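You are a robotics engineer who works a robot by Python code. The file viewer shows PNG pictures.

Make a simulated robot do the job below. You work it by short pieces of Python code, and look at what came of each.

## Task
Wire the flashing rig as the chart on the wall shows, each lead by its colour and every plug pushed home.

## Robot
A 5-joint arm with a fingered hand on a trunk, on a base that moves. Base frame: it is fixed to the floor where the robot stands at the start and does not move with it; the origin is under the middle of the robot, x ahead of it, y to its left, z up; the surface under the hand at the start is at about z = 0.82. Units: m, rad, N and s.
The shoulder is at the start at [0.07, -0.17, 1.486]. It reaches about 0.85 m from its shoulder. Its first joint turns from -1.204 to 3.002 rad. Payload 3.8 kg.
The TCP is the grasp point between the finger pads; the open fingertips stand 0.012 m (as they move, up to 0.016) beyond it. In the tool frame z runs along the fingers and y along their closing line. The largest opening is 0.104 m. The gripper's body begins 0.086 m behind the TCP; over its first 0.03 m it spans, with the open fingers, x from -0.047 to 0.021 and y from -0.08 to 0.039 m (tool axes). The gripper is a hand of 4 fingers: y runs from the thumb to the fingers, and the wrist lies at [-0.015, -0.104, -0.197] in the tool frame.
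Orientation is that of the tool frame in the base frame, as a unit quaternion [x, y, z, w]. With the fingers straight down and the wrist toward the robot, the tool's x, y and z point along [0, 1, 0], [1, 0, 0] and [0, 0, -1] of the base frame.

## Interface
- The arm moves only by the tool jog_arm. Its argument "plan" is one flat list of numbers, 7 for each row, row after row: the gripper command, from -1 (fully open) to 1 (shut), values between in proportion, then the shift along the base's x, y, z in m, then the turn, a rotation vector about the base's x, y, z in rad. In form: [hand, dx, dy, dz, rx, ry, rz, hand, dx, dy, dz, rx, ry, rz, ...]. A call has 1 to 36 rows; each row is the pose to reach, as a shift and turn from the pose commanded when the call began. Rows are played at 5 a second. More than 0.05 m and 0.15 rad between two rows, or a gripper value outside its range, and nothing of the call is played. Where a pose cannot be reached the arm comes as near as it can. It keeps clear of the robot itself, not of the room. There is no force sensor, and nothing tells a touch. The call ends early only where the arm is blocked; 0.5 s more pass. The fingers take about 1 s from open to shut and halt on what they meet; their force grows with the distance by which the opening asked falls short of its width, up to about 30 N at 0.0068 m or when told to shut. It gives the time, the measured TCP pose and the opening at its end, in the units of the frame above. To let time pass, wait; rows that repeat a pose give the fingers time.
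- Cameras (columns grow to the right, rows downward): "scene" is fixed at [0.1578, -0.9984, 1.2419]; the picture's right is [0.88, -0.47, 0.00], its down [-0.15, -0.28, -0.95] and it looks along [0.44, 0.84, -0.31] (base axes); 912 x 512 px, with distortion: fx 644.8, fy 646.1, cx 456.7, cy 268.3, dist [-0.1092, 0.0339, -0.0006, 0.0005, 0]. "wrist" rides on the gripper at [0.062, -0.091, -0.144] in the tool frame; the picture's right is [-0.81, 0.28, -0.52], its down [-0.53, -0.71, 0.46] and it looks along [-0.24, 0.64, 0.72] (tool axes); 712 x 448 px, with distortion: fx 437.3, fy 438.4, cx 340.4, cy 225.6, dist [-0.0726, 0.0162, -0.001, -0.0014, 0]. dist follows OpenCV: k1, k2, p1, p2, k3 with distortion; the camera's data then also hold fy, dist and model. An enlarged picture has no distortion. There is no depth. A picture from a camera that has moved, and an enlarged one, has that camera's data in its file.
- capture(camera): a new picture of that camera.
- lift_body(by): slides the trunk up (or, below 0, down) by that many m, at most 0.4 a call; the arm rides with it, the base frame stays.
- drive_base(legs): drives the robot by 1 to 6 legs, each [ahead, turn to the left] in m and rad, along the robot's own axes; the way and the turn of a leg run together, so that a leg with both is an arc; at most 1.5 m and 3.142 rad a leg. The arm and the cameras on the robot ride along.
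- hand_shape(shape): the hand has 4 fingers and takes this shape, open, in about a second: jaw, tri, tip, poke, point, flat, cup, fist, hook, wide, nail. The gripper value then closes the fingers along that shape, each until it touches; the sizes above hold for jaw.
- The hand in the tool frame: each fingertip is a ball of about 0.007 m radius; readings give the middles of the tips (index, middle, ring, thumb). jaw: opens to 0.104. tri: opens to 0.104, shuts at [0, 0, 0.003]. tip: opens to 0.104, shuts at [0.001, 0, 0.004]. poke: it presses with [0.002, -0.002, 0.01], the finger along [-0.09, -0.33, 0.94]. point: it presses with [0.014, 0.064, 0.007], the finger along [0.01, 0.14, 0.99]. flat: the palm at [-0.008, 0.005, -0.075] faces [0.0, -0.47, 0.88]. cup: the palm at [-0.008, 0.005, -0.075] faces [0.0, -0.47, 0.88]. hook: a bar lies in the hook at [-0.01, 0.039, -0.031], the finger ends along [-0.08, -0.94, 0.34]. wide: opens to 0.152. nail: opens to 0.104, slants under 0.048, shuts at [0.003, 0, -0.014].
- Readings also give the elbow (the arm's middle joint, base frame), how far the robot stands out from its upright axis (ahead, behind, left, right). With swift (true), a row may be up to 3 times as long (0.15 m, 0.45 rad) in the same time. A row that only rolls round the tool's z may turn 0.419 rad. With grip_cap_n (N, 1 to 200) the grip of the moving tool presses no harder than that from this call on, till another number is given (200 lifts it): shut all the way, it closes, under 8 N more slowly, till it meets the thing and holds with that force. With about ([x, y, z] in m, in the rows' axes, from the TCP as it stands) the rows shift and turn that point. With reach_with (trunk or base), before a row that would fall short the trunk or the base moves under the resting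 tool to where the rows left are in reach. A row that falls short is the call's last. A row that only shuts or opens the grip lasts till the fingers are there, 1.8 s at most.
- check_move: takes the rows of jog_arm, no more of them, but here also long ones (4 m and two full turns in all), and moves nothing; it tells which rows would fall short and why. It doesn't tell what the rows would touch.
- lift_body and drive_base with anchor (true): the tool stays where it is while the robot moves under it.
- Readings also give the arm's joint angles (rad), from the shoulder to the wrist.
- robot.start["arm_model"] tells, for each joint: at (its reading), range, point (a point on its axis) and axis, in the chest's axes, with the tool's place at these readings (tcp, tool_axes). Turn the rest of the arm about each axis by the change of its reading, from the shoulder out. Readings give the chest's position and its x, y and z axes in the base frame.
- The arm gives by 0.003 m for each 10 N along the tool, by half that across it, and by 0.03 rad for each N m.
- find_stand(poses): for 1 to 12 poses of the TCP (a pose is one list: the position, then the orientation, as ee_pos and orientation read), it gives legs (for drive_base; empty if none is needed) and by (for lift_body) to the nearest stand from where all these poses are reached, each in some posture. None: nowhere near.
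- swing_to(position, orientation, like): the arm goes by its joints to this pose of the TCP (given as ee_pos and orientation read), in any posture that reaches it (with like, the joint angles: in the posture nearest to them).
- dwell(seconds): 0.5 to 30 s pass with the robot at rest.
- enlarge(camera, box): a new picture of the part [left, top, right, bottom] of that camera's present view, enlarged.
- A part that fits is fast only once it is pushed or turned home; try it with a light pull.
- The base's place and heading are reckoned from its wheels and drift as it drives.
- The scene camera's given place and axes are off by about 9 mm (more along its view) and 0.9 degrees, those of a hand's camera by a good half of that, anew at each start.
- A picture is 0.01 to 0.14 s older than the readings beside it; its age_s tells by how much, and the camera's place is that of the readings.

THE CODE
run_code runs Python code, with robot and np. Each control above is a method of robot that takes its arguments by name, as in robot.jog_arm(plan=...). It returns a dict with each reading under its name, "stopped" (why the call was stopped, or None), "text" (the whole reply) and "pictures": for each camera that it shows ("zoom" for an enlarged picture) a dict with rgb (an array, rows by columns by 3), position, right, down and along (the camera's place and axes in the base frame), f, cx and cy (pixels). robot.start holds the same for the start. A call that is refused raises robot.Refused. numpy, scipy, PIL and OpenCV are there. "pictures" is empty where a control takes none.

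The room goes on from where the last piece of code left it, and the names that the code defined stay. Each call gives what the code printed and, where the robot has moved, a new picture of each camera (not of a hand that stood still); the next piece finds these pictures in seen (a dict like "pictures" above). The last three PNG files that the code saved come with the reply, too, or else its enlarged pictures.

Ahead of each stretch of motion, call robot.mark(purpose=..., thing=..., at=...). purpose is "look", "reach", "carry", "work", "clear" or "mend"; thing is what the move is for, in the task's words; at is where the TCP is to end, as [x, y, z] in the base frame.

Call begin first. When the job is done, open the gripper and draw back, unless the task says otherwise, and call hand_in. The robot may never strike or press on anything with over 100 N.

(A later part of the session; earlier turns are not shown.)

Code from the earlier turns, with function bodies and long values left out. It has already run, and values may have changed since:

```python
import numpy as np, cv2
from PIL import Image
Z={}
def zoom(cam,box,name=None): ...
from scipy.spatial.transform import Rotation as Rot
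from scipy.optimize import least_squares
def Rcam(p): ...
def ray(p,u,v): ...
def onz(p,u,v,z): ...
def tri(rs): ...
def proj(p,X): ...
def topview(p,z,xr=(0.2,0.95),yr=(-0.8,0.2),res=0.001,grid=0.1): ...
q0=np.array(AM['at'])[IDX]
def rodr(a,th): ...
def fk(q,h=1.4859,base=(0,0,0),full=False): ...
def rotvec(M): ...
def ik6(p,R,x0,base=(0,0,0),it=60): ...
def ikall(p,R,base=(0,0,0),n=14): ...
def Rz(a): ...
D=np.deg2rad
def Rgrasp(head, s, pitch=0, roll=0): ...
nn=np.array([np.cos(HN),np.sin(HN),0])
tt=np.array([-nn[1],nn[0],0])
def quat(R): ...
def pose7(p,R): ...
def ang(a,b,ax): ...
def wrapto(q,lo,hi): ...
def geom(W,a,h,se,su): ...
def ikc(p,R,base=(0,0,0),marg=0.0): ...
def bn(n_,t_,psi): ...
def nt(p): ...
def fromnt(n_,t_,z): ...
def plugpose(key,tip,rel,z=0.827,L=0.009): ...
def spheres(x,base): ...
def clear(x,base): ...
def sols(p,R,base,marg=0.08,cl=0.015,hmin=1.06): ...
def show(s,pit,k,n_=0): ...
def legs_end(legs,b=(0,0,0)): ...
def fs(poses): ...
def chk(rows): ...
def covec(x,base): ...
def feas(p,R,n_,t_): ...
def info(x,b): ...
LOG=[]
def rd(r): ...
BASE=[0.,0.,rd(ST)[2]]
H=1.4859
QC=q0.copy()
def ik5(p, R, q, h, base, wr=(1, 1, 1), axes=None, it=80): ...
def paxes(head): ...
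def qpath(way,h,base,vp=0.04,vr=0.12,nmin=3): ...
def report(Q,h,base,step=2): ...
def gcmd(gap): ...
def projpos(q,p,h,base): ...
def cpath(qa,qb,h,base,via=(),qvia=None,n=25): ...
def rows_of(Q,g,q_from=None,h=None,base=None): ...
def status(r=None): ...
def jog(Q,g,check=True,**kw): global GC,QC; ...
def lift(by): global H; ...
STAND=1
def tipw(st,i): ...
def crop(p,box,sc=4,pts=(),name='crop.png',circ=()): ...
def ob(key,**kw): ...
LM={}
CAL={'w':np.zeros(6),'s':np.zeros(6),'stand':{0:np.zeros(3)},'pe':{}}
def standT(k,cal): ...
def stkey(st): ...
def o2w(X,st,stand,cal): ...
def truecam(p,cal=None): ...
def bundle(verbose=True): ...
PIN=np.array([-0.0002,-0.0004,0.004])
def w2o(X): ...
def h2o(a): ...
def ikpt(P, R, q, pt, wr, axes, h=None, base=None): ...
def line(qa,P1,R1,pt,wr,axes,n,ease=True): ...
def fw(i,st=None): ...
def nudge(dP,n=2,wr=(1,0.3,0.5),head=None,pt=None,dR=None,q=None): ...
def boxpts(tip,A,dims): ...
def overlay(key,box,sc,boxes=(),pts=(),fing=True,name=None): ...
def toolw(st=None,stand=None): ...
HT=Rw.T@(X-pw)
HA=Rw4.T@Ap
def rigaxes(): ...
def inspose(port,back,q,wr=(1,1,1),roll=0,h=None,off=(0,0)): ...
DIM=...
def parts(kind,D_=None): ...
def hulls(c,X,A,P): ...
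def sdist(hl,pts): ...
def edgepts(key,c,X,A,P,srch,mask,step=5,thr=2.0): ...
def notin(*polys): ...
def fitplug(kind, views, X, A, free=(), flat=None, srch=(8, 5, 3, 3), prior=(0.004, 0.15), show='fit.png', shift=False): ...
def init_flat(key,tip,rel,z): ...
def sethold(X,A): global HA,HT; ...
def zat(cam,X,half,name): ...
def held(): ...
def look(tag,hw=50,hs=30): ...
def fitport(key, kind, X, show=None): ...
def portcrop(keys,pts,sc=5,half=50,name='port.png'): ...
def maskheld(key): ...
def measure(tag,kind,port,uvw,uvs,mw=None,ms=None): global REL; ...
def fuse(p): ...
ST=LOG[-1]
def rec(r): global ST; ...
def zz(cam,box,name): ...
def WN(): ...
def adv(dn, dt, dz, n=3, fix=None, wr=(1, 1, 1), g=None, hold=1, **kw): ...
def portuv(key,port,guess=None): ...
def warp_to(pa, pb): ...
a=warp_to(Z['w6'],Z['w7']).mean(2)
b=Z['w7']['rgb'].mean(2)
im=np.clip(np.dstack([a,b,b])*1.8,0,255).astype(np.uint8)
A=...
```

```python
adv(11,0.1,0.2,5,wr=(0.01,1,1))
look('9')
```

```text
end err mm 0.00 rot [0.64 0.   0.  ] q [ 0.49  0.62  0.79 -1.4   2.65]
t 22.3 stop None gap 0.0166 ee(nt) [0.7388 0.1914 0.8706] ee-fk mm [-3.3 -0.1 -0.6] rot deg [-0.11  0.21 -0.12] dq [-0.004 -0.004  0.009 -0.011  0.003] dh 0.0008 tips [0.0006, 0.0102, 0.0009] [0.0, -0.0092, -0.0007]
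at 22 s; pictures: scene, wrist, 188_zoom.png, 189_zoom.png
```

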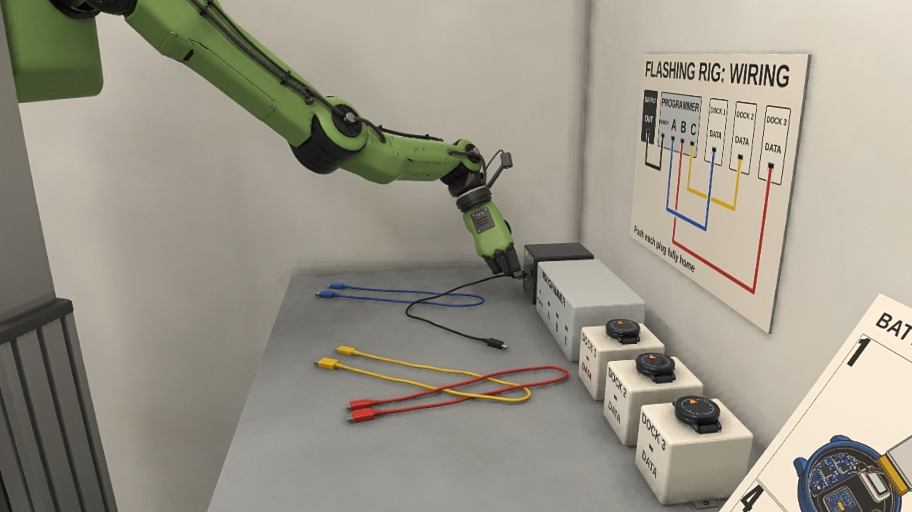

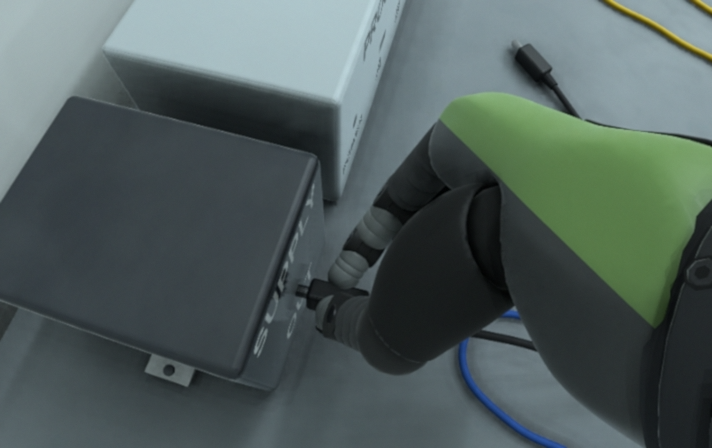

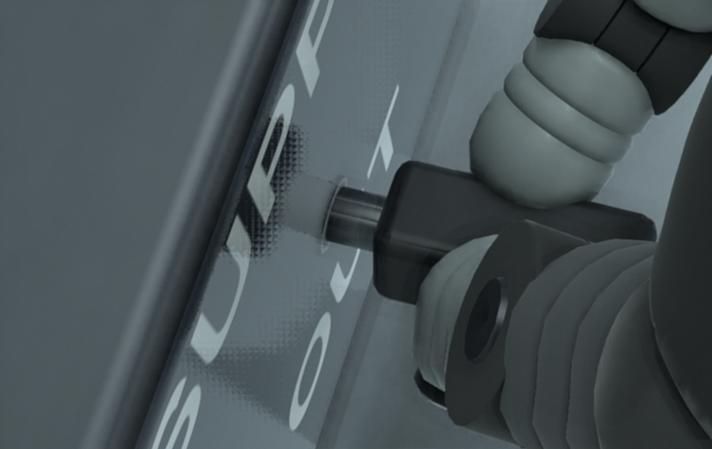

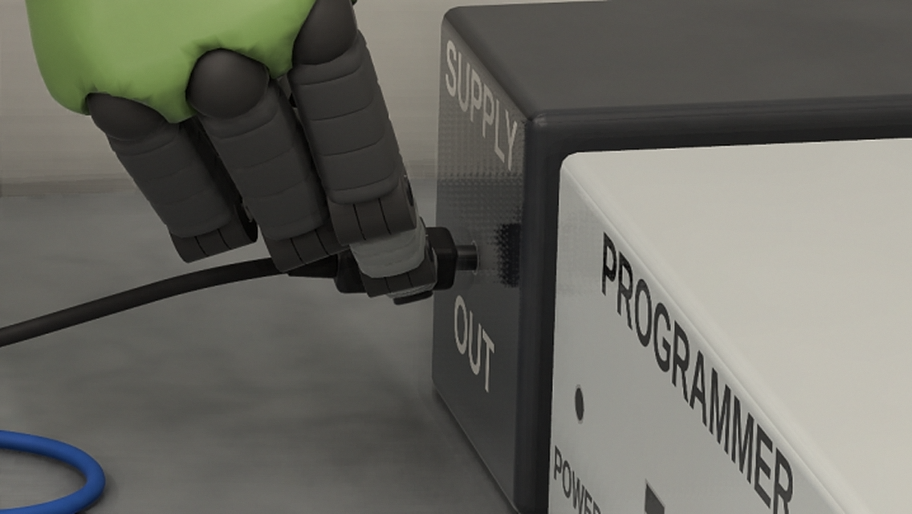

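```python
HT0,HA0=HT.copy(),HA.copy()
HT=HT-0.0022*HA[:,0]
X,A=measure('9','k','OUT',(334,214),portuv('s9','OUT')+[-0.6,0],mw=notin([510,215,712,448],[0,0,345,448]),ms=notin([290,200,425,258],[472,0,912,512]))
print(1000*(HT-HT0))
```

```text
fit k n 77 med|r| 0.24 tip [0.7624 0.2008 0.8665] head 2.17 pitch -1.12 roll 16.36 {}
port-tip mm (n,t,z) [-4.3  -0.05 -0.25] via LM [-4.2   0.37 -0.41] [0.0001291426376656291, 0.00012914263766574175]
HT [ 0.0184 -0.0005  0.0151] axis [ 0.8727 -0.0393  0.4867]
[-1.8542 -0.4568 -0.1963]
at 22 s; pictures: fit.png
```

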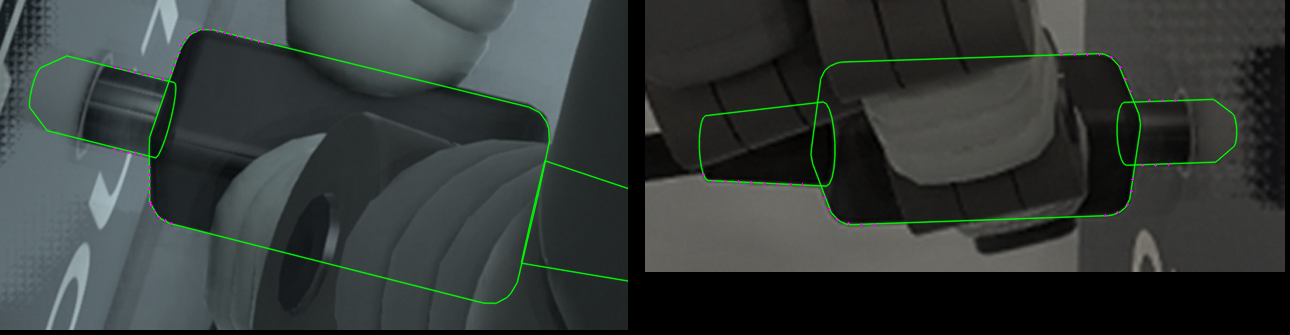

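```python
HT,HA=HT0.copy(),HA0.copy()
adv(5,0.3,0,3,wr=(0.01,1,1))
look('10')
```

```text
end err mm 0.00 rot [0.38 0.   0.  ] q [ 0.51  0.62  0.75 -1.37  2.64]
t 23.2 stop None gap 0.0166 ee(nt) [0.7411 0.1893 0.8714] ee-fk mm [-5.9 -2.5  0.2] rot deg [-0.49  0.34 -0.22] dq [-0.009 -0.005  0.012 -0.017  0.002] dh -0.0003 tips [0.0006, 0.0102, 0.0009] [-0.0017, -0.0095, -0.0002]
at 23 s; pictures: scene, wrist, 195_zoom.png, 196_zoom.png
```

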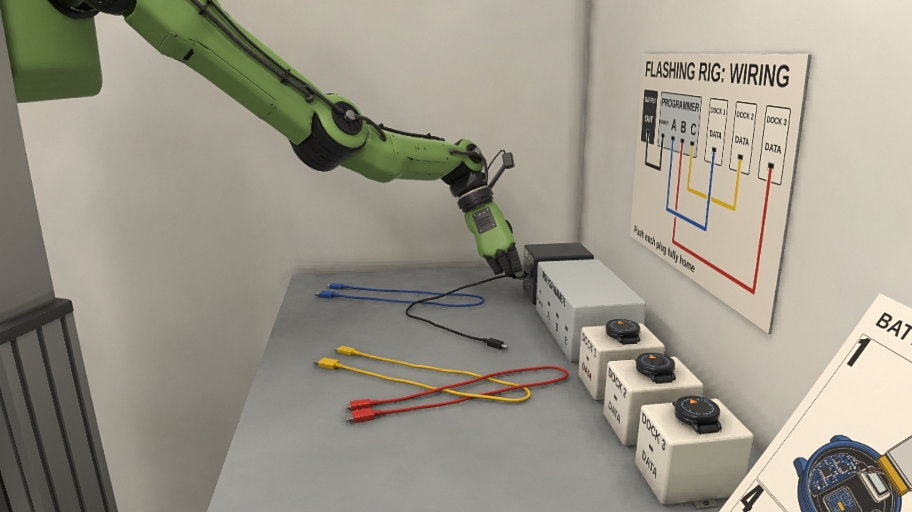

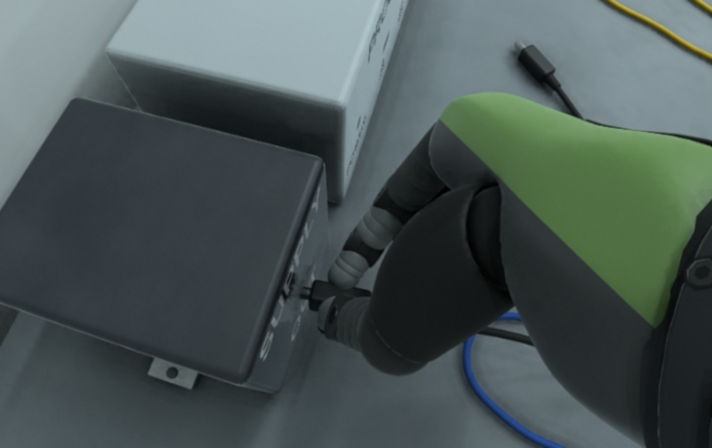

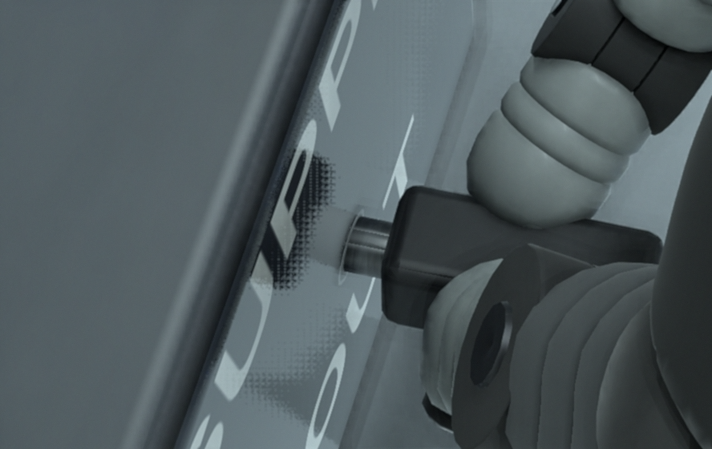

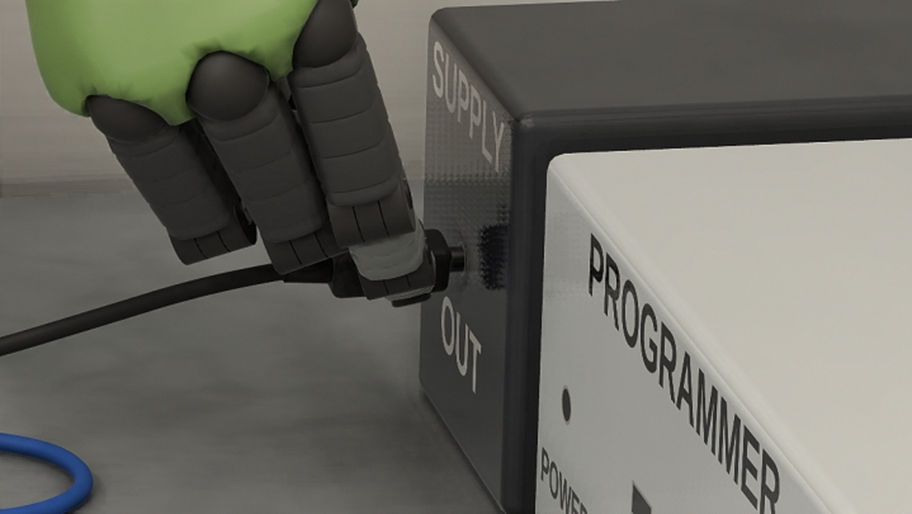

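```python
HT=HT0-0.0035*HA0[:,0]
X,A=measure('10','k','OUT',(351,247),portuv('s10','OUT')+[-0.6,0],mw=notin([520,235,712,448],[0,0,362,448]),ms=notin([290,200,425,258],[460,0,912,512]))
print(1000*(HT-HT0))
p,R,pts,axs=fk(QC,H,BASE,True);J=np.cross(axs,p+R@HT0-pts)
print('torque per N of push',J@-nn,'per N t',J@tt,'per N z',J[:,2])
p,R,pts,axs=fk(q0,full=True);J0=np.cross(axs,p-pts);print('start J',J0@R, 'rot',axs@R,sep='\n')
```

```text
fit k n 68 med|r| 0.23 tip [0.7635 0.2011 0.8663] head 4.53 pitch -0.29 roll 15.57 {}
port-tip mm (n,t,z) [-5.44 -0.01 -0.18] via LM [-5.29  0.12 -0.23] [6.673009323763602e-06, 6.673009323829329e-06]
HT [ 0.0173 -0.0009  0.0151] axis [ 0.8717 -0.0845  0.4828]
[-2.9493 -0.8695 -0.1292]
torque per N of push [-0.1957 -0.4962 -0.0966 -0.1376 -0.0292] per N t [ 0.46   -0.4597  0.3486  0.1904 -0.0395] per N z [0.4099 0.4057 0.2787 0.0453 0.0284]
start J
[[ 0.      0.3831 -0.3023]
 [ 0.0109  0.129  -0.0972]
 [ 0.4433 -0.2014 -0.0742]
 [ 0.2132 -0.0588  0.0148]
 [ 0.0353  0.012  -0.009 ]]
rot
[[-1.      0.     -0.0001]
 [ 0.     -0.6019 -0.7986]
 [ 0.2535  0.7725 -0.5822]
 [ 0.2535  0.7725 -0.5822]
 [-0.      0.6018  0.7986]]
at 23 s; pictures: fit.png
```

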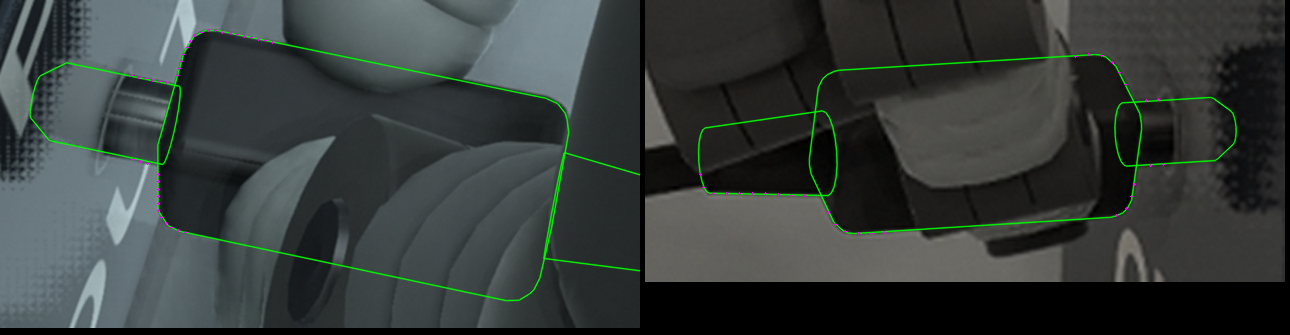

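```python
HT,HA=HT0.copy(),HA0.copy()
adv(0.5,2.6,0,2,wr=(0.01,1,1))
look('11')
```

```text
end err mm 0.00 rot [0.36 0.   0.  ] q [ 0.52  0.62  0.74 -1.36  2.64]
t 23.9 stop None gap 0.0166 ee(nt) [0.7446 0.1906 0.8695] ee-fk mm [-3.  -3.7 -1.7] rot deg [-0.3   0.42 -0.47] dq [ 0.001 -0.003 -0.004 -0.007  0.002] dh -0.0004 tips [0.0006, 0.0102, 0.0009] [0.0008, -0.0084, 0.0003]
at 24 s; pictures: scene, wrist, 202_zoom.png, 203_zoom.png
```

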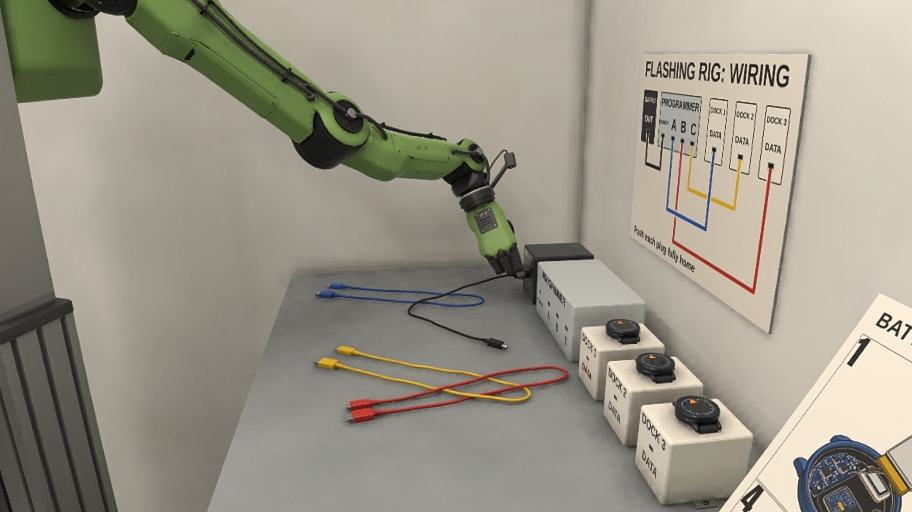

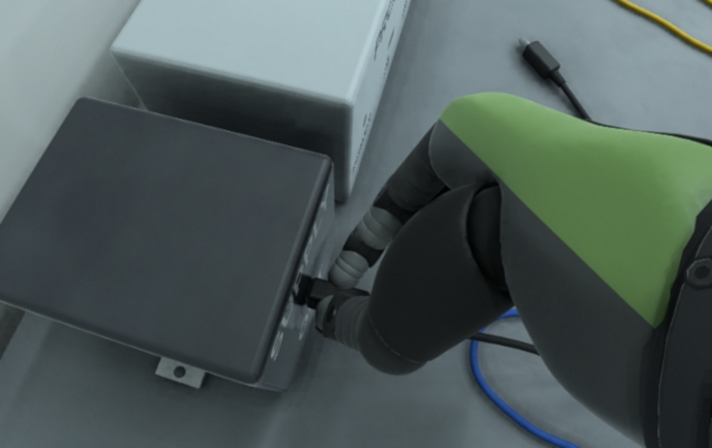

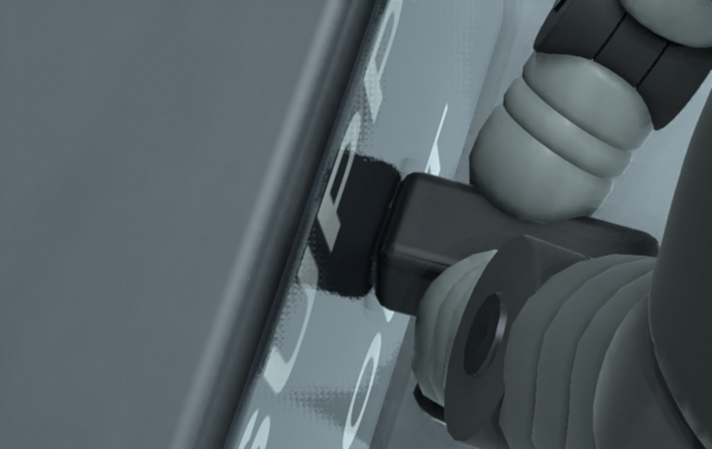

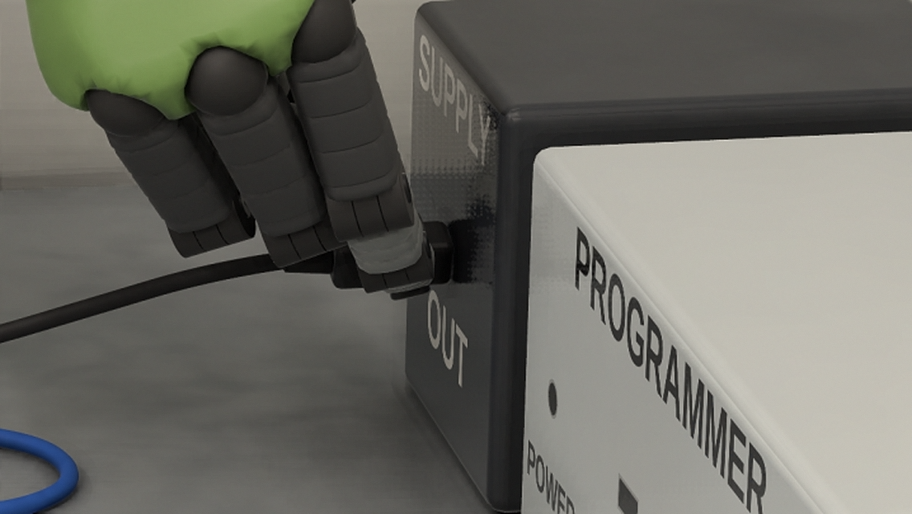

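```python
HT=HT0-0.0025*HA0[:,0]
X,A=measure('11','k','OUT',None,None,mw=notin([520,235,712,448],[0,0,398,275]),ms=notin([290,200,425,258],[447,0,912,512]))
HT,HA=HT0.copy(),HA0.copy()
robot.mark(purpose='work',thing='black lead, light pull at SUPPLY OUT',at=[float(v) for v in ST['ee_pos']])
adv(-5.2,-3.2,-0.8,2,wr=(0.01,1,1))
look('12')
```

```text
fit k n 41 med|r| 0.19 tip [0.7674 0.201  0.8662] head 0.94 pitch 0.02 roll 17.47 {}
port-tip mm (n,t,z) [-9.22  0.26 -0.15] via LM [-9.22  0.26 -0.15] None
HT [ 0.0186 -0.0003  0.014 ] axis [ 0.8859 -0.032   0.4628]
end err mm 0.00 rot [-0.71 -0.   -0.  ] q [ 0.49  0.62  0.78 -1.39  2.65]
t 24.6 stop None gap 0.0162 ee(nt) [0.7422 0.1907 0.8708] ee-fk mm [-0.2 -0.6  0.4] rot deg [ 0.01 -0.02 -0.14] dq [-0.002 -0.     0.002 -0.001  0.004] dh -0.0007 tips [0.0006, 0.0102, 0.0009] [0.0002, -0.0095, 0.0009]
at 25 s; pictures: scene, wrist, fit.png
```

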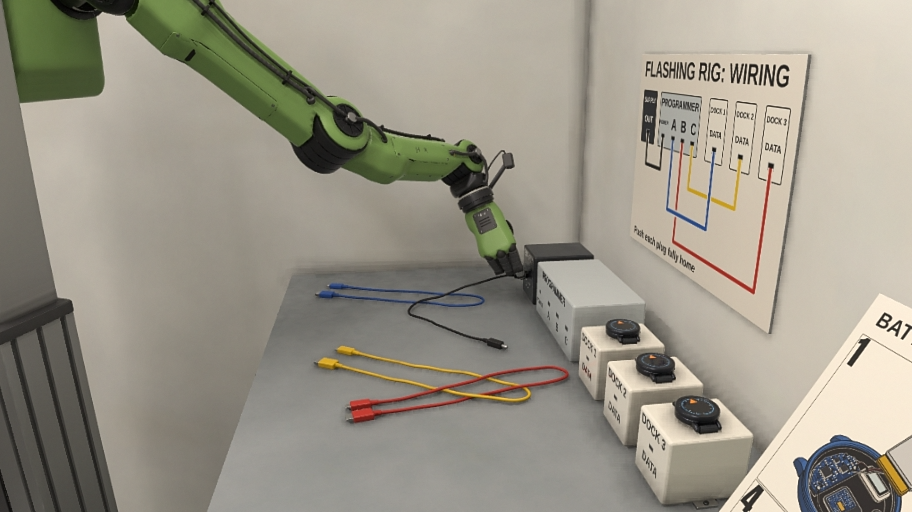

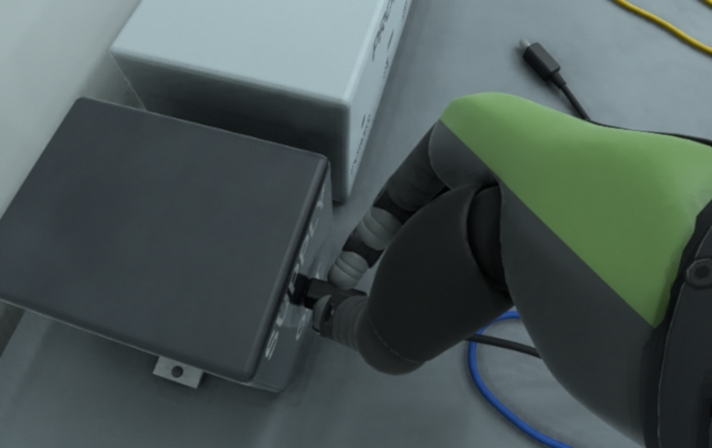

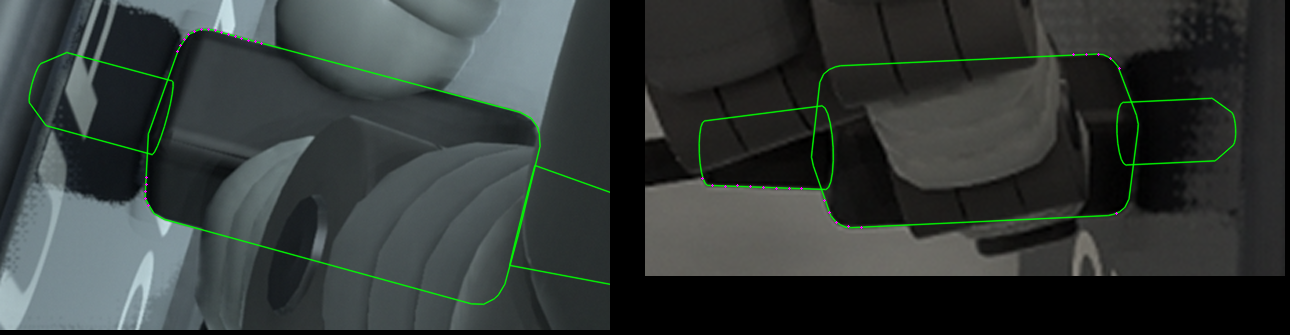

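```python
adv(-1.5,-0.3,0,1,wr=(0.01,1,1))
look('13')
a=warp_to(Z['s11'],Z['s13']).mean(2);b=Z['s13']['rgb'].mean(2)
im=np.clip(np.dstack([a,b,b])*2.2,0,255).astype(np.uint8)
im1=cv2.resize(im[180:330,270:530],None,fx=3,fy=3,interpolation=cv2.INTER_CUBIC)
Image.fromarray(np.hstack([im1[:448],Z['w13']['rgb'][:448,250:]])).save('cmp.png')
```

```text
end err mm 0.00 rot [-0.13 -0.   -0.  ] q [ 0.49  0.62  0.79 -1.4   2.65]
t 25.2 stop None gap 0.0162 ee(nt) [0.7418 0.1905 0.8707] ee-fk mm [ 0.9 -0.5  0.3] rot deg [ 0.14 -0.15 -0.05] dq [-0.001  0.     0.     0.003  0.003] dh -0.0007 tips [0.0006, 0.0102, 0.0009] [0.0007, -0.0102, 0.001]
at 25 s; pictures: scene, wrist, cmp.png
```

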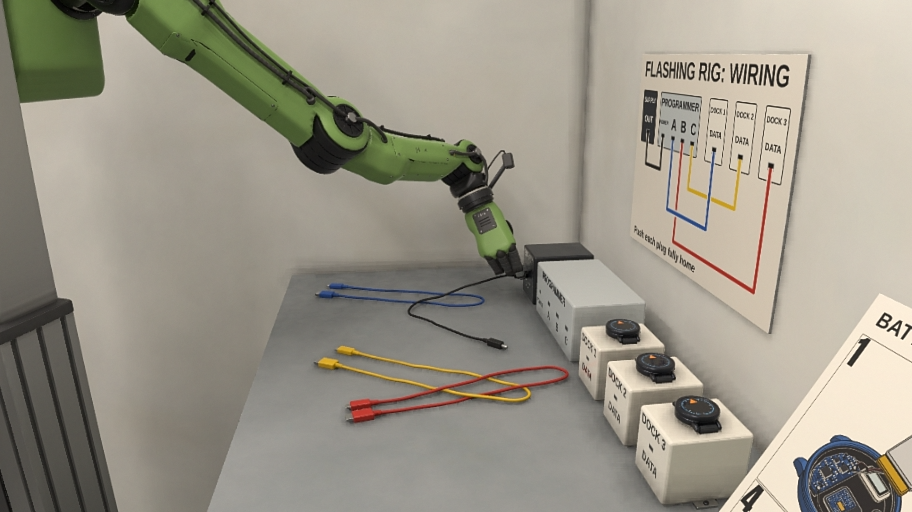

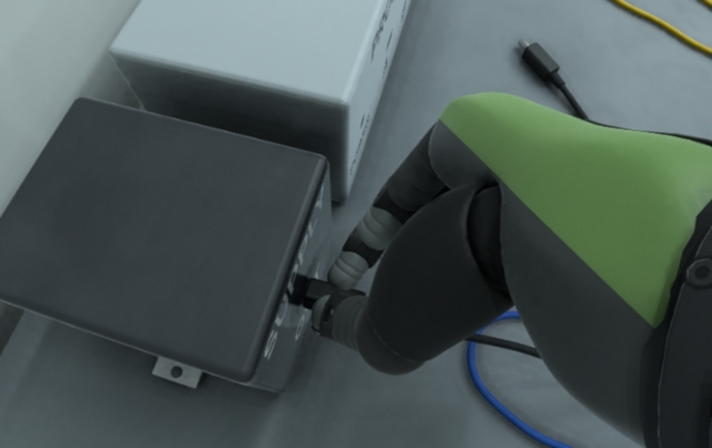

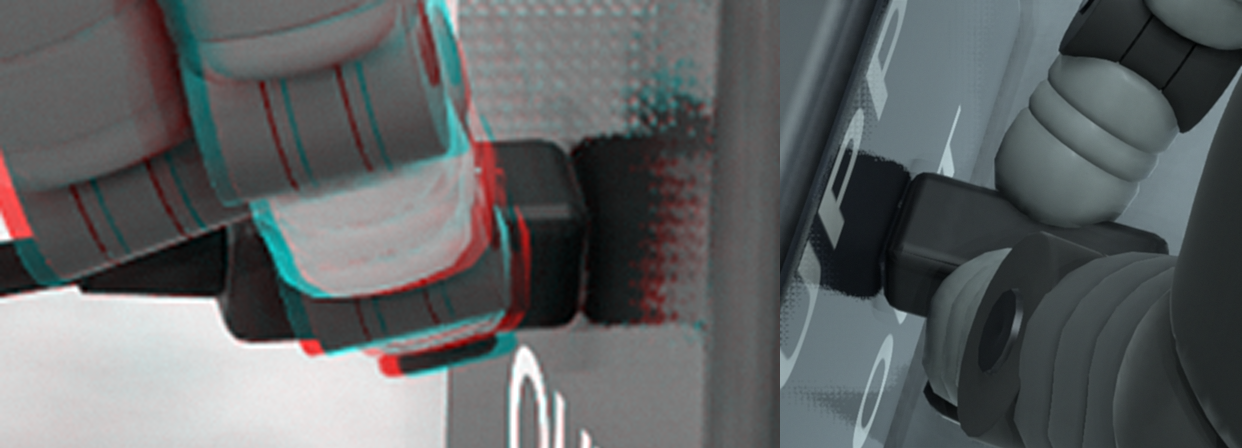

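```python
zz('wrist',[490,20,600,100],'w13_k2');zat('scene',LM['k2t']-0.02*nn,22,'s13_k2')
```

```text
at 25 s; pictures: 219_zoom.png, 220_zoom.png
```

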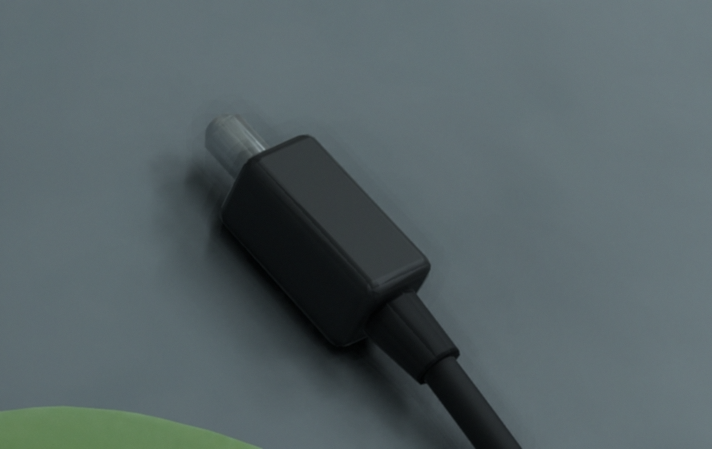

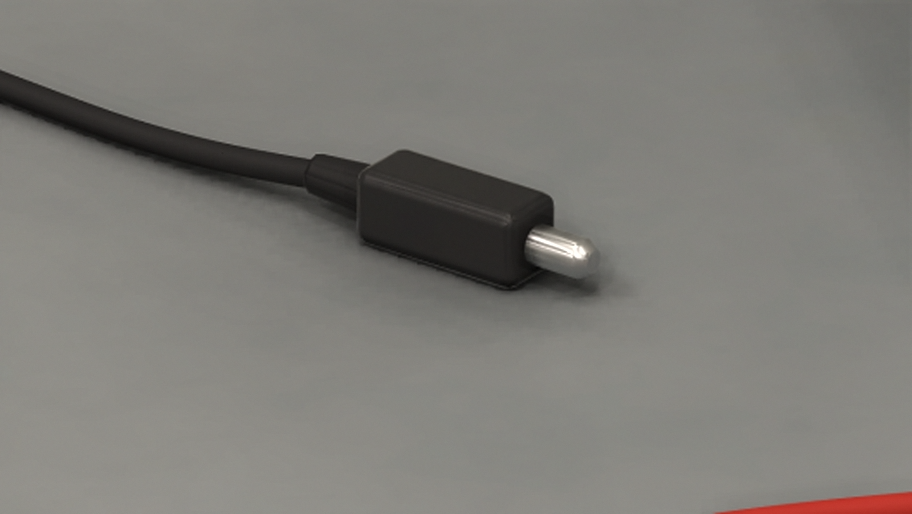

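```python
a=tri([ray(truecam(Z['w13_k2']),219,127),ray(truecam(Z['s13_k2']),591,260)])[0];b=tri([ray(truecam(Z['w13_k2']),441,368),ray(truecam(Z['s13_k2']),312,174)])[0]
Xk2,Ak2,_=fitplug('k',{'w13_k2':None,'s13_k2':None},a,paxes(np.arctan2(*(a-b)[[1,0]])),flat=0,shift=True,show=None)
hd=h2o(np.arctan2(Ak2[1,0],Ak2[0,0]));Pg=w2o(Xk2-0.023*Ak2[:,0]);Pg[2]=0.8285
for dps in (-12,-8,-4,0,4,8,12):
    b=[0,0,BASE[2]+D(dps)]
    for pit in (5,10,15,20,25):
        Rg=Rgrasp(hd,1,D(pit))
        for x in sols(Pg-Rg@PIN,Rg,b,0.02,0.0,1.05): print(dps,pit,info(x,b))
for pit in (10,15,20):
    Rg=Rgrasp(hd,1,D(pit));print(pit,ikpt(Pg,Rg,np.array([0.4,0.6,0.6,-1.6,2.9]),PIN,(1,0.3,0.5),paxes(hd)))
```

```text
fit k n 277 med|r| 0.24 tip [ 0.6792 -0.0195  0.8299] head -45.95 pitch 0.01 roll -0.01 {}
-12 10 q=[ 0.88  0.59  0.08 -1.62  2.81] h=1.34 sv=0.057 dn=-2.1 dt=-0.5 dz=1.4 cl=0.04
-12 15 q=[ 0.75  0.57  0.29 -1.7   2.9 ] h=1.35 sv=0.054 dn=-2.1 dt=-0.7 dz=1.2 cl=0.05
-12 20 q=[ 0.62  0.56  0.57 -1.85  2.97] h=1.33 sv=0.065 dn=-1.5 dt=-0.8 dz=0.7 cl=0.05
-8 20 q=[ 0.7   0.6   0.25 -1.63  2.98] h=1.36 sv=0.056 dn=-2.1 dt=-0.7 dz=1.4 cl=0.05
10 (array([ 1.3799,  1.0273,  0.0549, -1.4325,  2.5427]), np.float64(0.3506490659613121), array([35.5218, -0.833 ,  6.1574]))
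15 (array([ 1.3621,  1.0094,  0.0549, -1.4291,  2.5927]), np.float64(0.34478987634562136), array([34.9306,  3.1033,  6.0941]))
20 (array([ 1.3335,  0.9829,  0.0549, -1.4225,  2.652 ]), np.float64(0.33502872005233697), array([34.0583,  6.7972,  6.0464]))
at 25 s; pictures: none, as the robot has not moved
```

```python
print(nt(a),nt(b) if len(b)==3 else '')
for k,uv in [('W6',(476,38)),('W8',(506,44)),('W13',(521,43)),('w13_k2',(219,127)),('s13_k2',(591,260))]:
    print(k,nt(onz(truecam(Z[k]),*uv,0.8268)))
ims=[]
for k in ('W6','W13'):
    c=truecam(Z[k]);ims.append(crop(Z[k],[290,0,400,130],5,pts=[proj(c,LM[n])[0] for n in ('POWER','A','B')],name=None))
Image.fromarray(np.hstack(ims)).save('a.png')
```

```text
[ 0.6779 -0.019   0.8264] [0.     0.     1.0094]
W6 [ 0.6772 -0.0154  0.8268]
W8 [ 0.6781 -0.0142  0.8268]
W13 [ 0.677  -0.0164  0.8268]
w13_k2 [ 0.6775 -0.0184  0.8268]
s13_k2 [ 0.6781 -0.0199  0.8268]
at 25 s; pictures: a.png
```

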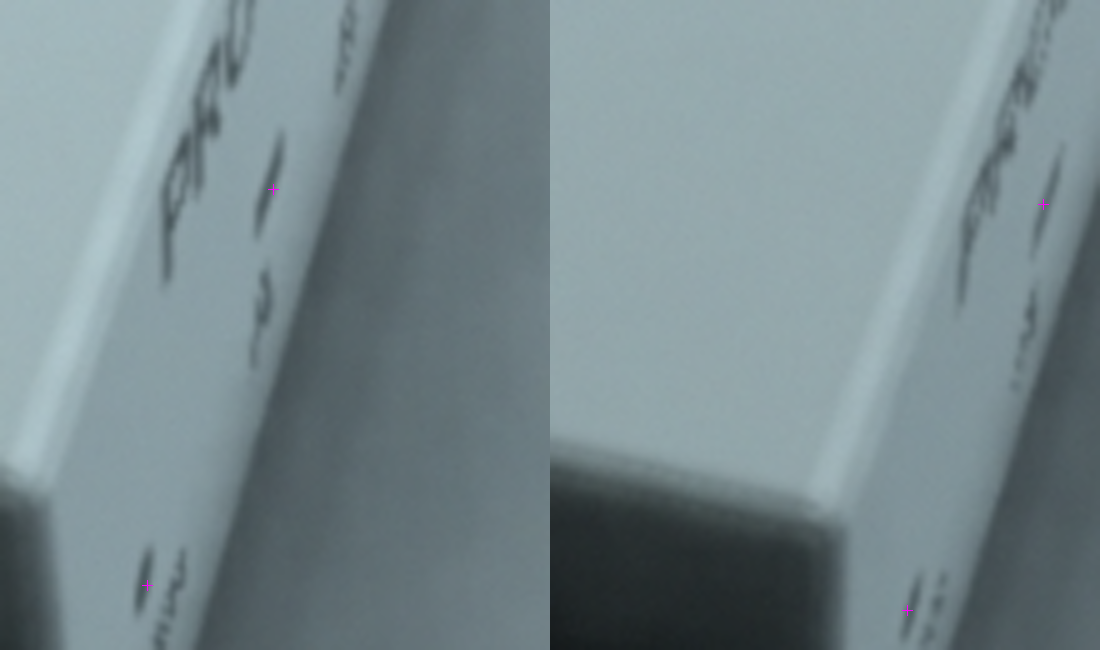

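```python
import inspect
_fit0=fitplug
def fitplug(kind,views,X,A,free=(),flat=None,srch=(8,5,3,3),prior=(0.004,0.15),show='fit.png',shift=True):
    X=np.array(X,float);A=np.array(A);X0,A0=X.copy(),A.copy();Dm=dict(DIM[kind]);keys=list(views);cams={k:truecam(Z[k]) for k in keys};sh={k:np.zeros(2) for k in keys};P=parts(kind)
    def cam(k,s): c=dict(cams[k]);c['cx']+=s[0];c['cy']+=s[1];return c
    for sr in srch:
        EP={k:edgepts(k,cam(k,sh[k]),X,A,P,sr,views[k]) for k in keys}
        def un(x): return A@Rot.from_rotvec(x[:3]*30).as_matrix(),{k:sh[k]+x[3+2*j:5+2*j]*3000 for j,k in enumerate(keys)}
        def res(x,only=False):
            An,s=un(x);r=[]
            for k in keys:
                HL=hulls(cam(k,s[k]),X,An,P)
                for j in range(3):
                    m=EP[k][:,0]==j
                    if m.any(): r.append(sdist(HL[j],EP[k][m,1:]))
            if only: return np.concatenate(r)
            r=np.concatenate(r);r=np.sign(r)*np.sqrt(np.log1p(r*r))
            return np.concatenate([r,rotvec(A0.T@An)/prior[1]]+[(s[k]-sh[k])/20 for k in keys]+([An[2,:2]/0.001] if flat is not None else []))
        so=least_squares(res,np.zeros(3+2*len(keys)),x_scale=1e-4,max_nfev=15,jac=lambda x:np.array([(res(x+1e-5*e)-res(x-1e-5*e))/2e-5 for e in np.eye(len(x))]).T)
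        rr=res(so.x,True);A,sh=un(so.x)
        # put the body's front centre where its pixels triangulate
        F=X-A[:,0]*Dm['Lt']/1000;px={k:proj(cam(k,sh[k]),F)[0] for k in keys};rs=[ray(cams[k],*px[k]) for k in keys]
        if len(keys)>1: F,et=tri(rs)
        else: o,d=rs[0];F=o+d*((flat-o[2])/d[2] if flat else (F-o)@d);et=[0]
        X=F+A[:,0]*Dm['Lt']/1000;sh={k:px[k]-proj(cams[k],F)[0] for k in keys}
    print('fit',kind,'n',len(rr),'med|r| %.2f'%np.median(np.abs(rr)),'tip',nt(X),'head %.2f pitch %.2f roll %.2f'%(np.rad2deg(np.arctan2(A[1,0],A[0,0])-rigaxes()),np.rad2deg(np.arcsin(A[2,0])),np.rad2deg(np.arcsin(A[2,1]))),'ray miss mm %.2f'%(1000*max(et)))
    if show:
        ims=[]
        for k in keys:
            HL=hulls(cam(k,sh[k]),X,A,P);al=np.concatenate([h_[0] for h_ in HL]);lo=np.maximum(al.min(0)-20,0).astype(int);hi=np.minimum(al.max(0)+20,Z[k]['rgb'].shape[1::-1]).astype(int)
            sc=min(540/(hi-lo)[0],280/(hi-lo)[1]);im=cv2.resize(np.ascontiguousarray(Z[k]['rgb'][lo[1]:hi[1],lo[0]:hi[0]]),None,fx=sc,fy=sc,interpolation=cv2.INTER_CUBIC)
            for V,E in HL: cv2.polylines(im,[np.round(((V-lo+.5)*sc-.5)*16).astype(np.int32)],True,(0,255,0),1,cv2.LINE_AA,4)
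            for j,u,v in EP[k]: cv2.circle(im,(int((u-lo[0]+.5)*sc),int((v-lo[1]+.5)*sc)),1,(255,0,255),-1)
            cv=np.zeros((283,543,3),np.uint8);cv[:im.shape[0],:im.shape[1]]=im;ims.append(cv)
        if len(ims)>2 and len(ims)%2: ims.append(0*ims[0])
        Image.fromarray(np.vstack([np.hstack(ims[i:i+2]) for i in range(0,len(ims),2)])).save(show)
    return X,A,Dm
Xk2,Ak2,_=fitplug('k',{'w13_k2':None,'s13_k2':None},a,Ak2,flat=0,show=None)
hd=h2o(np.arctan2(Ak2[1,0],Ak2[0,0]));Pg=w2o(Xk2-0.023*Ak2[:,0]);Pg[2]=0.8285
for dps in (-10,-12,-14,-16):
    b=[0,0,BASE[2]+D(dps)]
    for pit in (16,19,22):
        Rg=Rgrasp(hd,1,D(pit))
        for x in sols(Pg-Rg@PIN,Rg,b,0.02,0.0,1.05):
            print(dps,pit,info(x,b))
            hn=h2o(rigaxes());Ri=Rgrasp(hn,1,D(pit))
            q,e,er=ikpt(w2o(LM['POWER']-0.02*nn),Ri,np.array([0.5,0.6,0.8,-1.3,2.6]),PIN,(0.01,1,1),paxes(hn),h=x[5],base=b);print('     ins',er,info(np.r_[q,x[5]],b))
```

```text
fit k n 282 med|r| 0.69 tip [ 0.6782 -0.0193  0.8263] head -45.66 pitch 0.02 roll -0.01 ray miss mm 0.39
-10 16 q=[ 0.76  0.59  0.2  -1.63  2.91] h=1.36 sv=0.055 dn=-2.1 dt=-0.6 dz=1.4 cl=0.05
     ins [12.9622  0.0003  0.0002] q=[ 0.56  0.58  0.81 -1.53  2.34] h=1.36 sv=0.076 dn=-0.7 dt=-1.0 dz=0.5 cl=0.03
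-10 19 q=[ 0.68  0.57  0.34 -1.69  2.96] h=1.36 sv=0.056 dn=-2.0 dt=-0.8 dz=1.2 cl=0.05
     ins [13.7934  0.0004  0.0002] q=[ 0.51  0.58  0.88 -1.53  2.39] h=1.36 sv=0.082 dn=-0.6 dt=-1.0 dz=0.5 cl=0.04
-12 16 q=[ 0.72  0.56  0.34 -1.72  2.91] h=1.35 sv=0.055 dn=-2.0 dt=-0.7 dz=1.1 cl=0.05
     ins [14.6816  0.0003  0.0002] q=[ 0.57  0.55  0.85 -1.55  2.32] h=1.35 sv=0.078 dn=-0.7 dt=-1.0 dz=0.4 cl=0.03
-12 19 q=[ 0.64  0.56  0.51 -1.81  2.95] h=1.34 sv=0.061 dn=-1.6 dt=-0.8 dz=0.8 cl=0.05
     ins [15.2116  0.0005  0.0003] q=[ 0.52  0.56  0.95 -1.57  2.37] h=1.34 sv=0.087 dn=-0.5 dt=-1.0 dz=0.4 cl=0.04
-14 16 q=[ 0.68  0.54  0.51 -1.84  2.91] h=1.33 sv=0.060 dn=-1.6 dt=-0.8 dz=0.8 cl=0.05
     ins [16.0837  0.0004  0.0002] q=[ 0.59  0.54  0.91 -1.6   2.3 ] h=1.33 sv=0.083 dn=-0.6 dt=-1.0 dz=0.3 cl=0.03
-14 19 q=[ 0.6   0.55  0.71 -1.97  2.94] h=1.31 sv=0.074 dn=-1.2 dt=-0.8 dz=0.5 cl=0.05
     ins [16.2344  0.0005  0.0003] q=[ 0.54  0.55  1.05 -1.67  2.34] h=1.31 sv=0.095 dn=-0.4 dt=-1.0 dz=0.3 cl=0.04
at 25 s; pictures: none, as the robot has not moved
```

```python
b2=[0,0,BASE[2]+D(-10)]
Rg=Rgrasp(hd+D(3),1,D(20))
qg,e,er=ikpt(Pg,Rg,np.array([0.62,0.57,0.45,-1.72,2.93]),PIN,(1,0.3,0.5),paxes(hd),base=b2);print(qg,e,er)
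qh,e,er=ikpt(Pg+[0,0,0.055],Rg,qg,PIN,(0.1,0.3,0.5),paxes(hd),base=b2);print(qh,e,er)
pa,pb=fk(QC,H,BASE)[0],fk(qh,H,BASE)[0]
way=cpath(QC,qh,H,BASE,via=[(0.3,pa+[0,0,0.026]-0.018*nn-0.003*tt),(0.65,pa+(pb-pa)*0.62+[0,0,0.022])])
Q=qpath(way,H,BASE,vp=0.022,vr=0.1);report(Q,H,BASE)
def drive(legs):
    global BASE,STAND
    r=rec(robot.drive_base(legs=[[float(a),float(b)] for a,b in legs]))
    q,cp,ps,pe,Re=rd(r);BASE=[cp[0],cp[1],ps];pf,_=fk(QC,H,BASE);BASE[0]+=(pe-pf)[0]/2;BASE[1]+=(pe-pf)[1]/2
    CAL['stand'][STAND+1]=CAL['stand'][STAND].copy();STAND+=1
    print('base',nt([BASE[0],BASE[1],0])[:2],np.rad2deg(ps),r['stands out']);status(r)
    if r['stopped']: print(r['text']);raise RuntimeError('stopped')
def release(Q,gap,gap_end=None):
    g=gcmd(gap);Q2=np.r_[[QC],Q];gs=np.r_[g,np.linspace(g,gcmd(gap if gap_end is None else gap_end),len(Q))]
    return jog(Q2,gs)
robot.mark(purpose='clear',thing='black lead, first plug',at=[float(v) for v in pb])
release(Q,0.026,0.028)
robot.mark(purpose='reach',thing='black lead, second plug',at=[float(v) for v in Pg])
drive([[0,D(-10)]])
Z['W14']=WN();zat('wrist',Xk2-0.01*Ak2[:,0],60,'w14');zat('scene',LM['OUT']-0.01*nn,22,'s14')
```

```text
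[ 0.6376  0.5663  0.3835 -1.6678  2.926 ] 1.3477545070980972e-05 [0.4478 1.4618 0.3685]
[ 0.564   0.6     0.67   -1.9587  2.9048] 9.353733027251523e-07 [-3.8904 -0.2536  0.0066]
0 [ 0.5   0.61  0.8  -1.44  2.66] [0.738 0.192 0.876] cl 0.045 xhead -11 z [ 0.46  0.25 -0.85]
2 [ 0.56  0.61  0.79 -1.61  2.72] [0.724 0.189 0.896] cl 0.067 xhead -18 z [ 0.44  0.16 -0.88]
4 [ 0.59  0.62  0.77 -1.77  2.78] [0.703 0.162 0.904] cl 0.089 xhead -23 z [ 0.38  0.02 -0.92]
6 [ 0.59  0.62  0.72 -1.89  2.83] [0.679 0.13  0.901] cl 0.104 xhead -28 z [ 0.31 -0.13 -0.94]
8 [ 0.57  0.6   0.67 -1.95  2.89] [0.655 0.109 0.89 ] cl 0.105 xhead -31 z [ 0.26 -0.22 -0.94]
9 [ 0.56  0.6   0.67 -1.96  2.9 ] [0.65  0.105 0.887] cl 0.102 xhead -32 z [ 0.25 -0.24 -0.94]
t 28.6 stop None gap 0.0285 ee(nt) [0.6521 0.105  0.8862] ee-fk mm [ 1.8  0.1 -1.1] rot deg [ 0.25 -0.07 -0.16] dq [ 0.003  0.002 -0.009  0.009  0.001] dh -0.0006 tips [0.0011, 0.0214, 0.0043] [0.0001, -0.0206, 0.003]
base [ 0.001  -0.0004] 36.227040261681154 [0.541, 0.272, 0.309, 0.599]
t 29.8 stop None gap 0.0285 ee(nt) [ 0.6612 -0.0065  0.8866] ee-fk mm [ 1.4 -1.  -0.7] rot deg [0.02 0.01 0.02] dq [ 0.001 -0.    -0.005  0.004 -0.001] dh -0.0006 tips [0.0011, 0.0214, 0.0043] [0.0001, -0.0206, 0.003]
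at 30 s; pictures: scene, wrist, 226_zoom.png, 227_zoom.png
```

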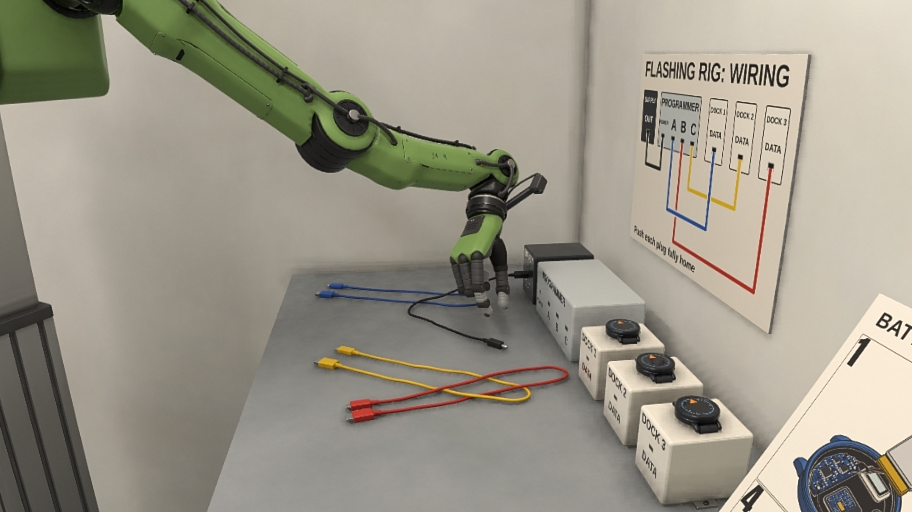

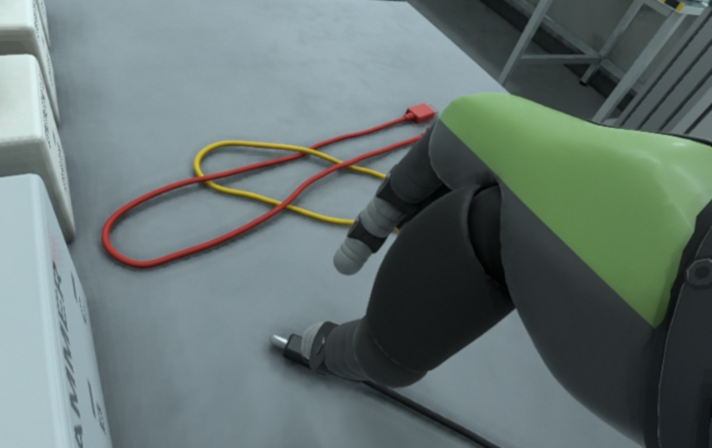

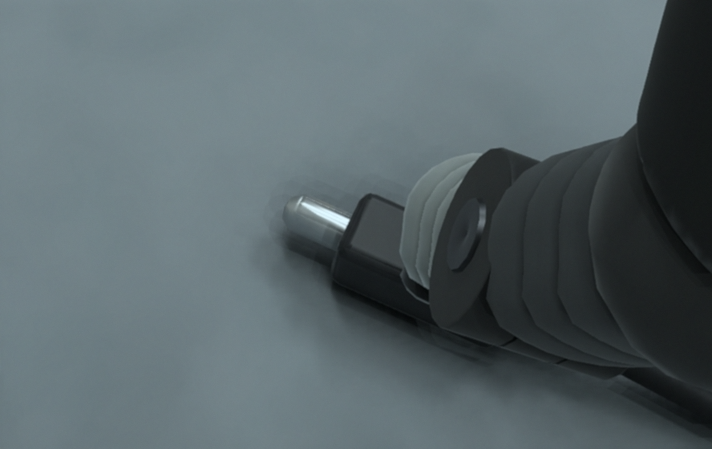

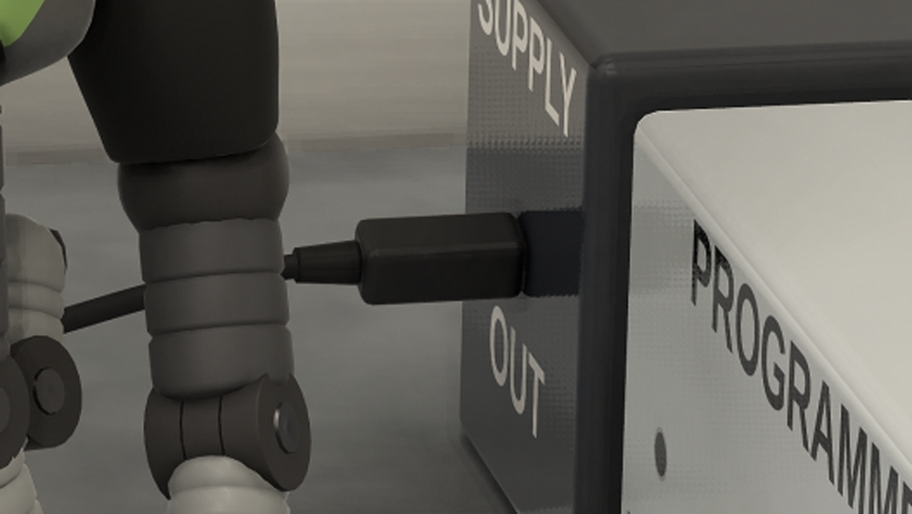

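```python
def blob(key,X,rad=None,dark=True):
    # centroid of the dark port near its predicted pixel
    p=Z[key];c=truecam(p);uv=proj(c,X)[0];g=p['rgb'].astype(float).mean(2)
    Ar=paxes(rigaxes());V=proj(c,X+np.array([[0,a,b] for a in(-.011,.011) for b in(-.006,.006)])@Ar.T)
    rad=int(np.abs(V-uv).max()*0.5+4) if rad is None else rad
    return uv
zat('wrist',(LM['B']+LM['C'])/2,85,'w14p');zat('scene',toolw()[0],30,'s14f')
for n in 'BC': print(n,proj(truecam(Z['w14p']),LM[n]))
for i in (0,3): print(i,proj(truecam(Z['s14f']),fw(i)))
print(proj(truecam(Z['w14']),Xk2))
```

```text
B [[259.4745 371.2484]]
C [[218.9846  88.8094]]
0 [[401.4892 307.9437]]
3 [[520.3063 245.1974]]
[[295.0171 192.358 ]]
at 30 s; pictures: 230_zoom.png, 231_zoom.png
```

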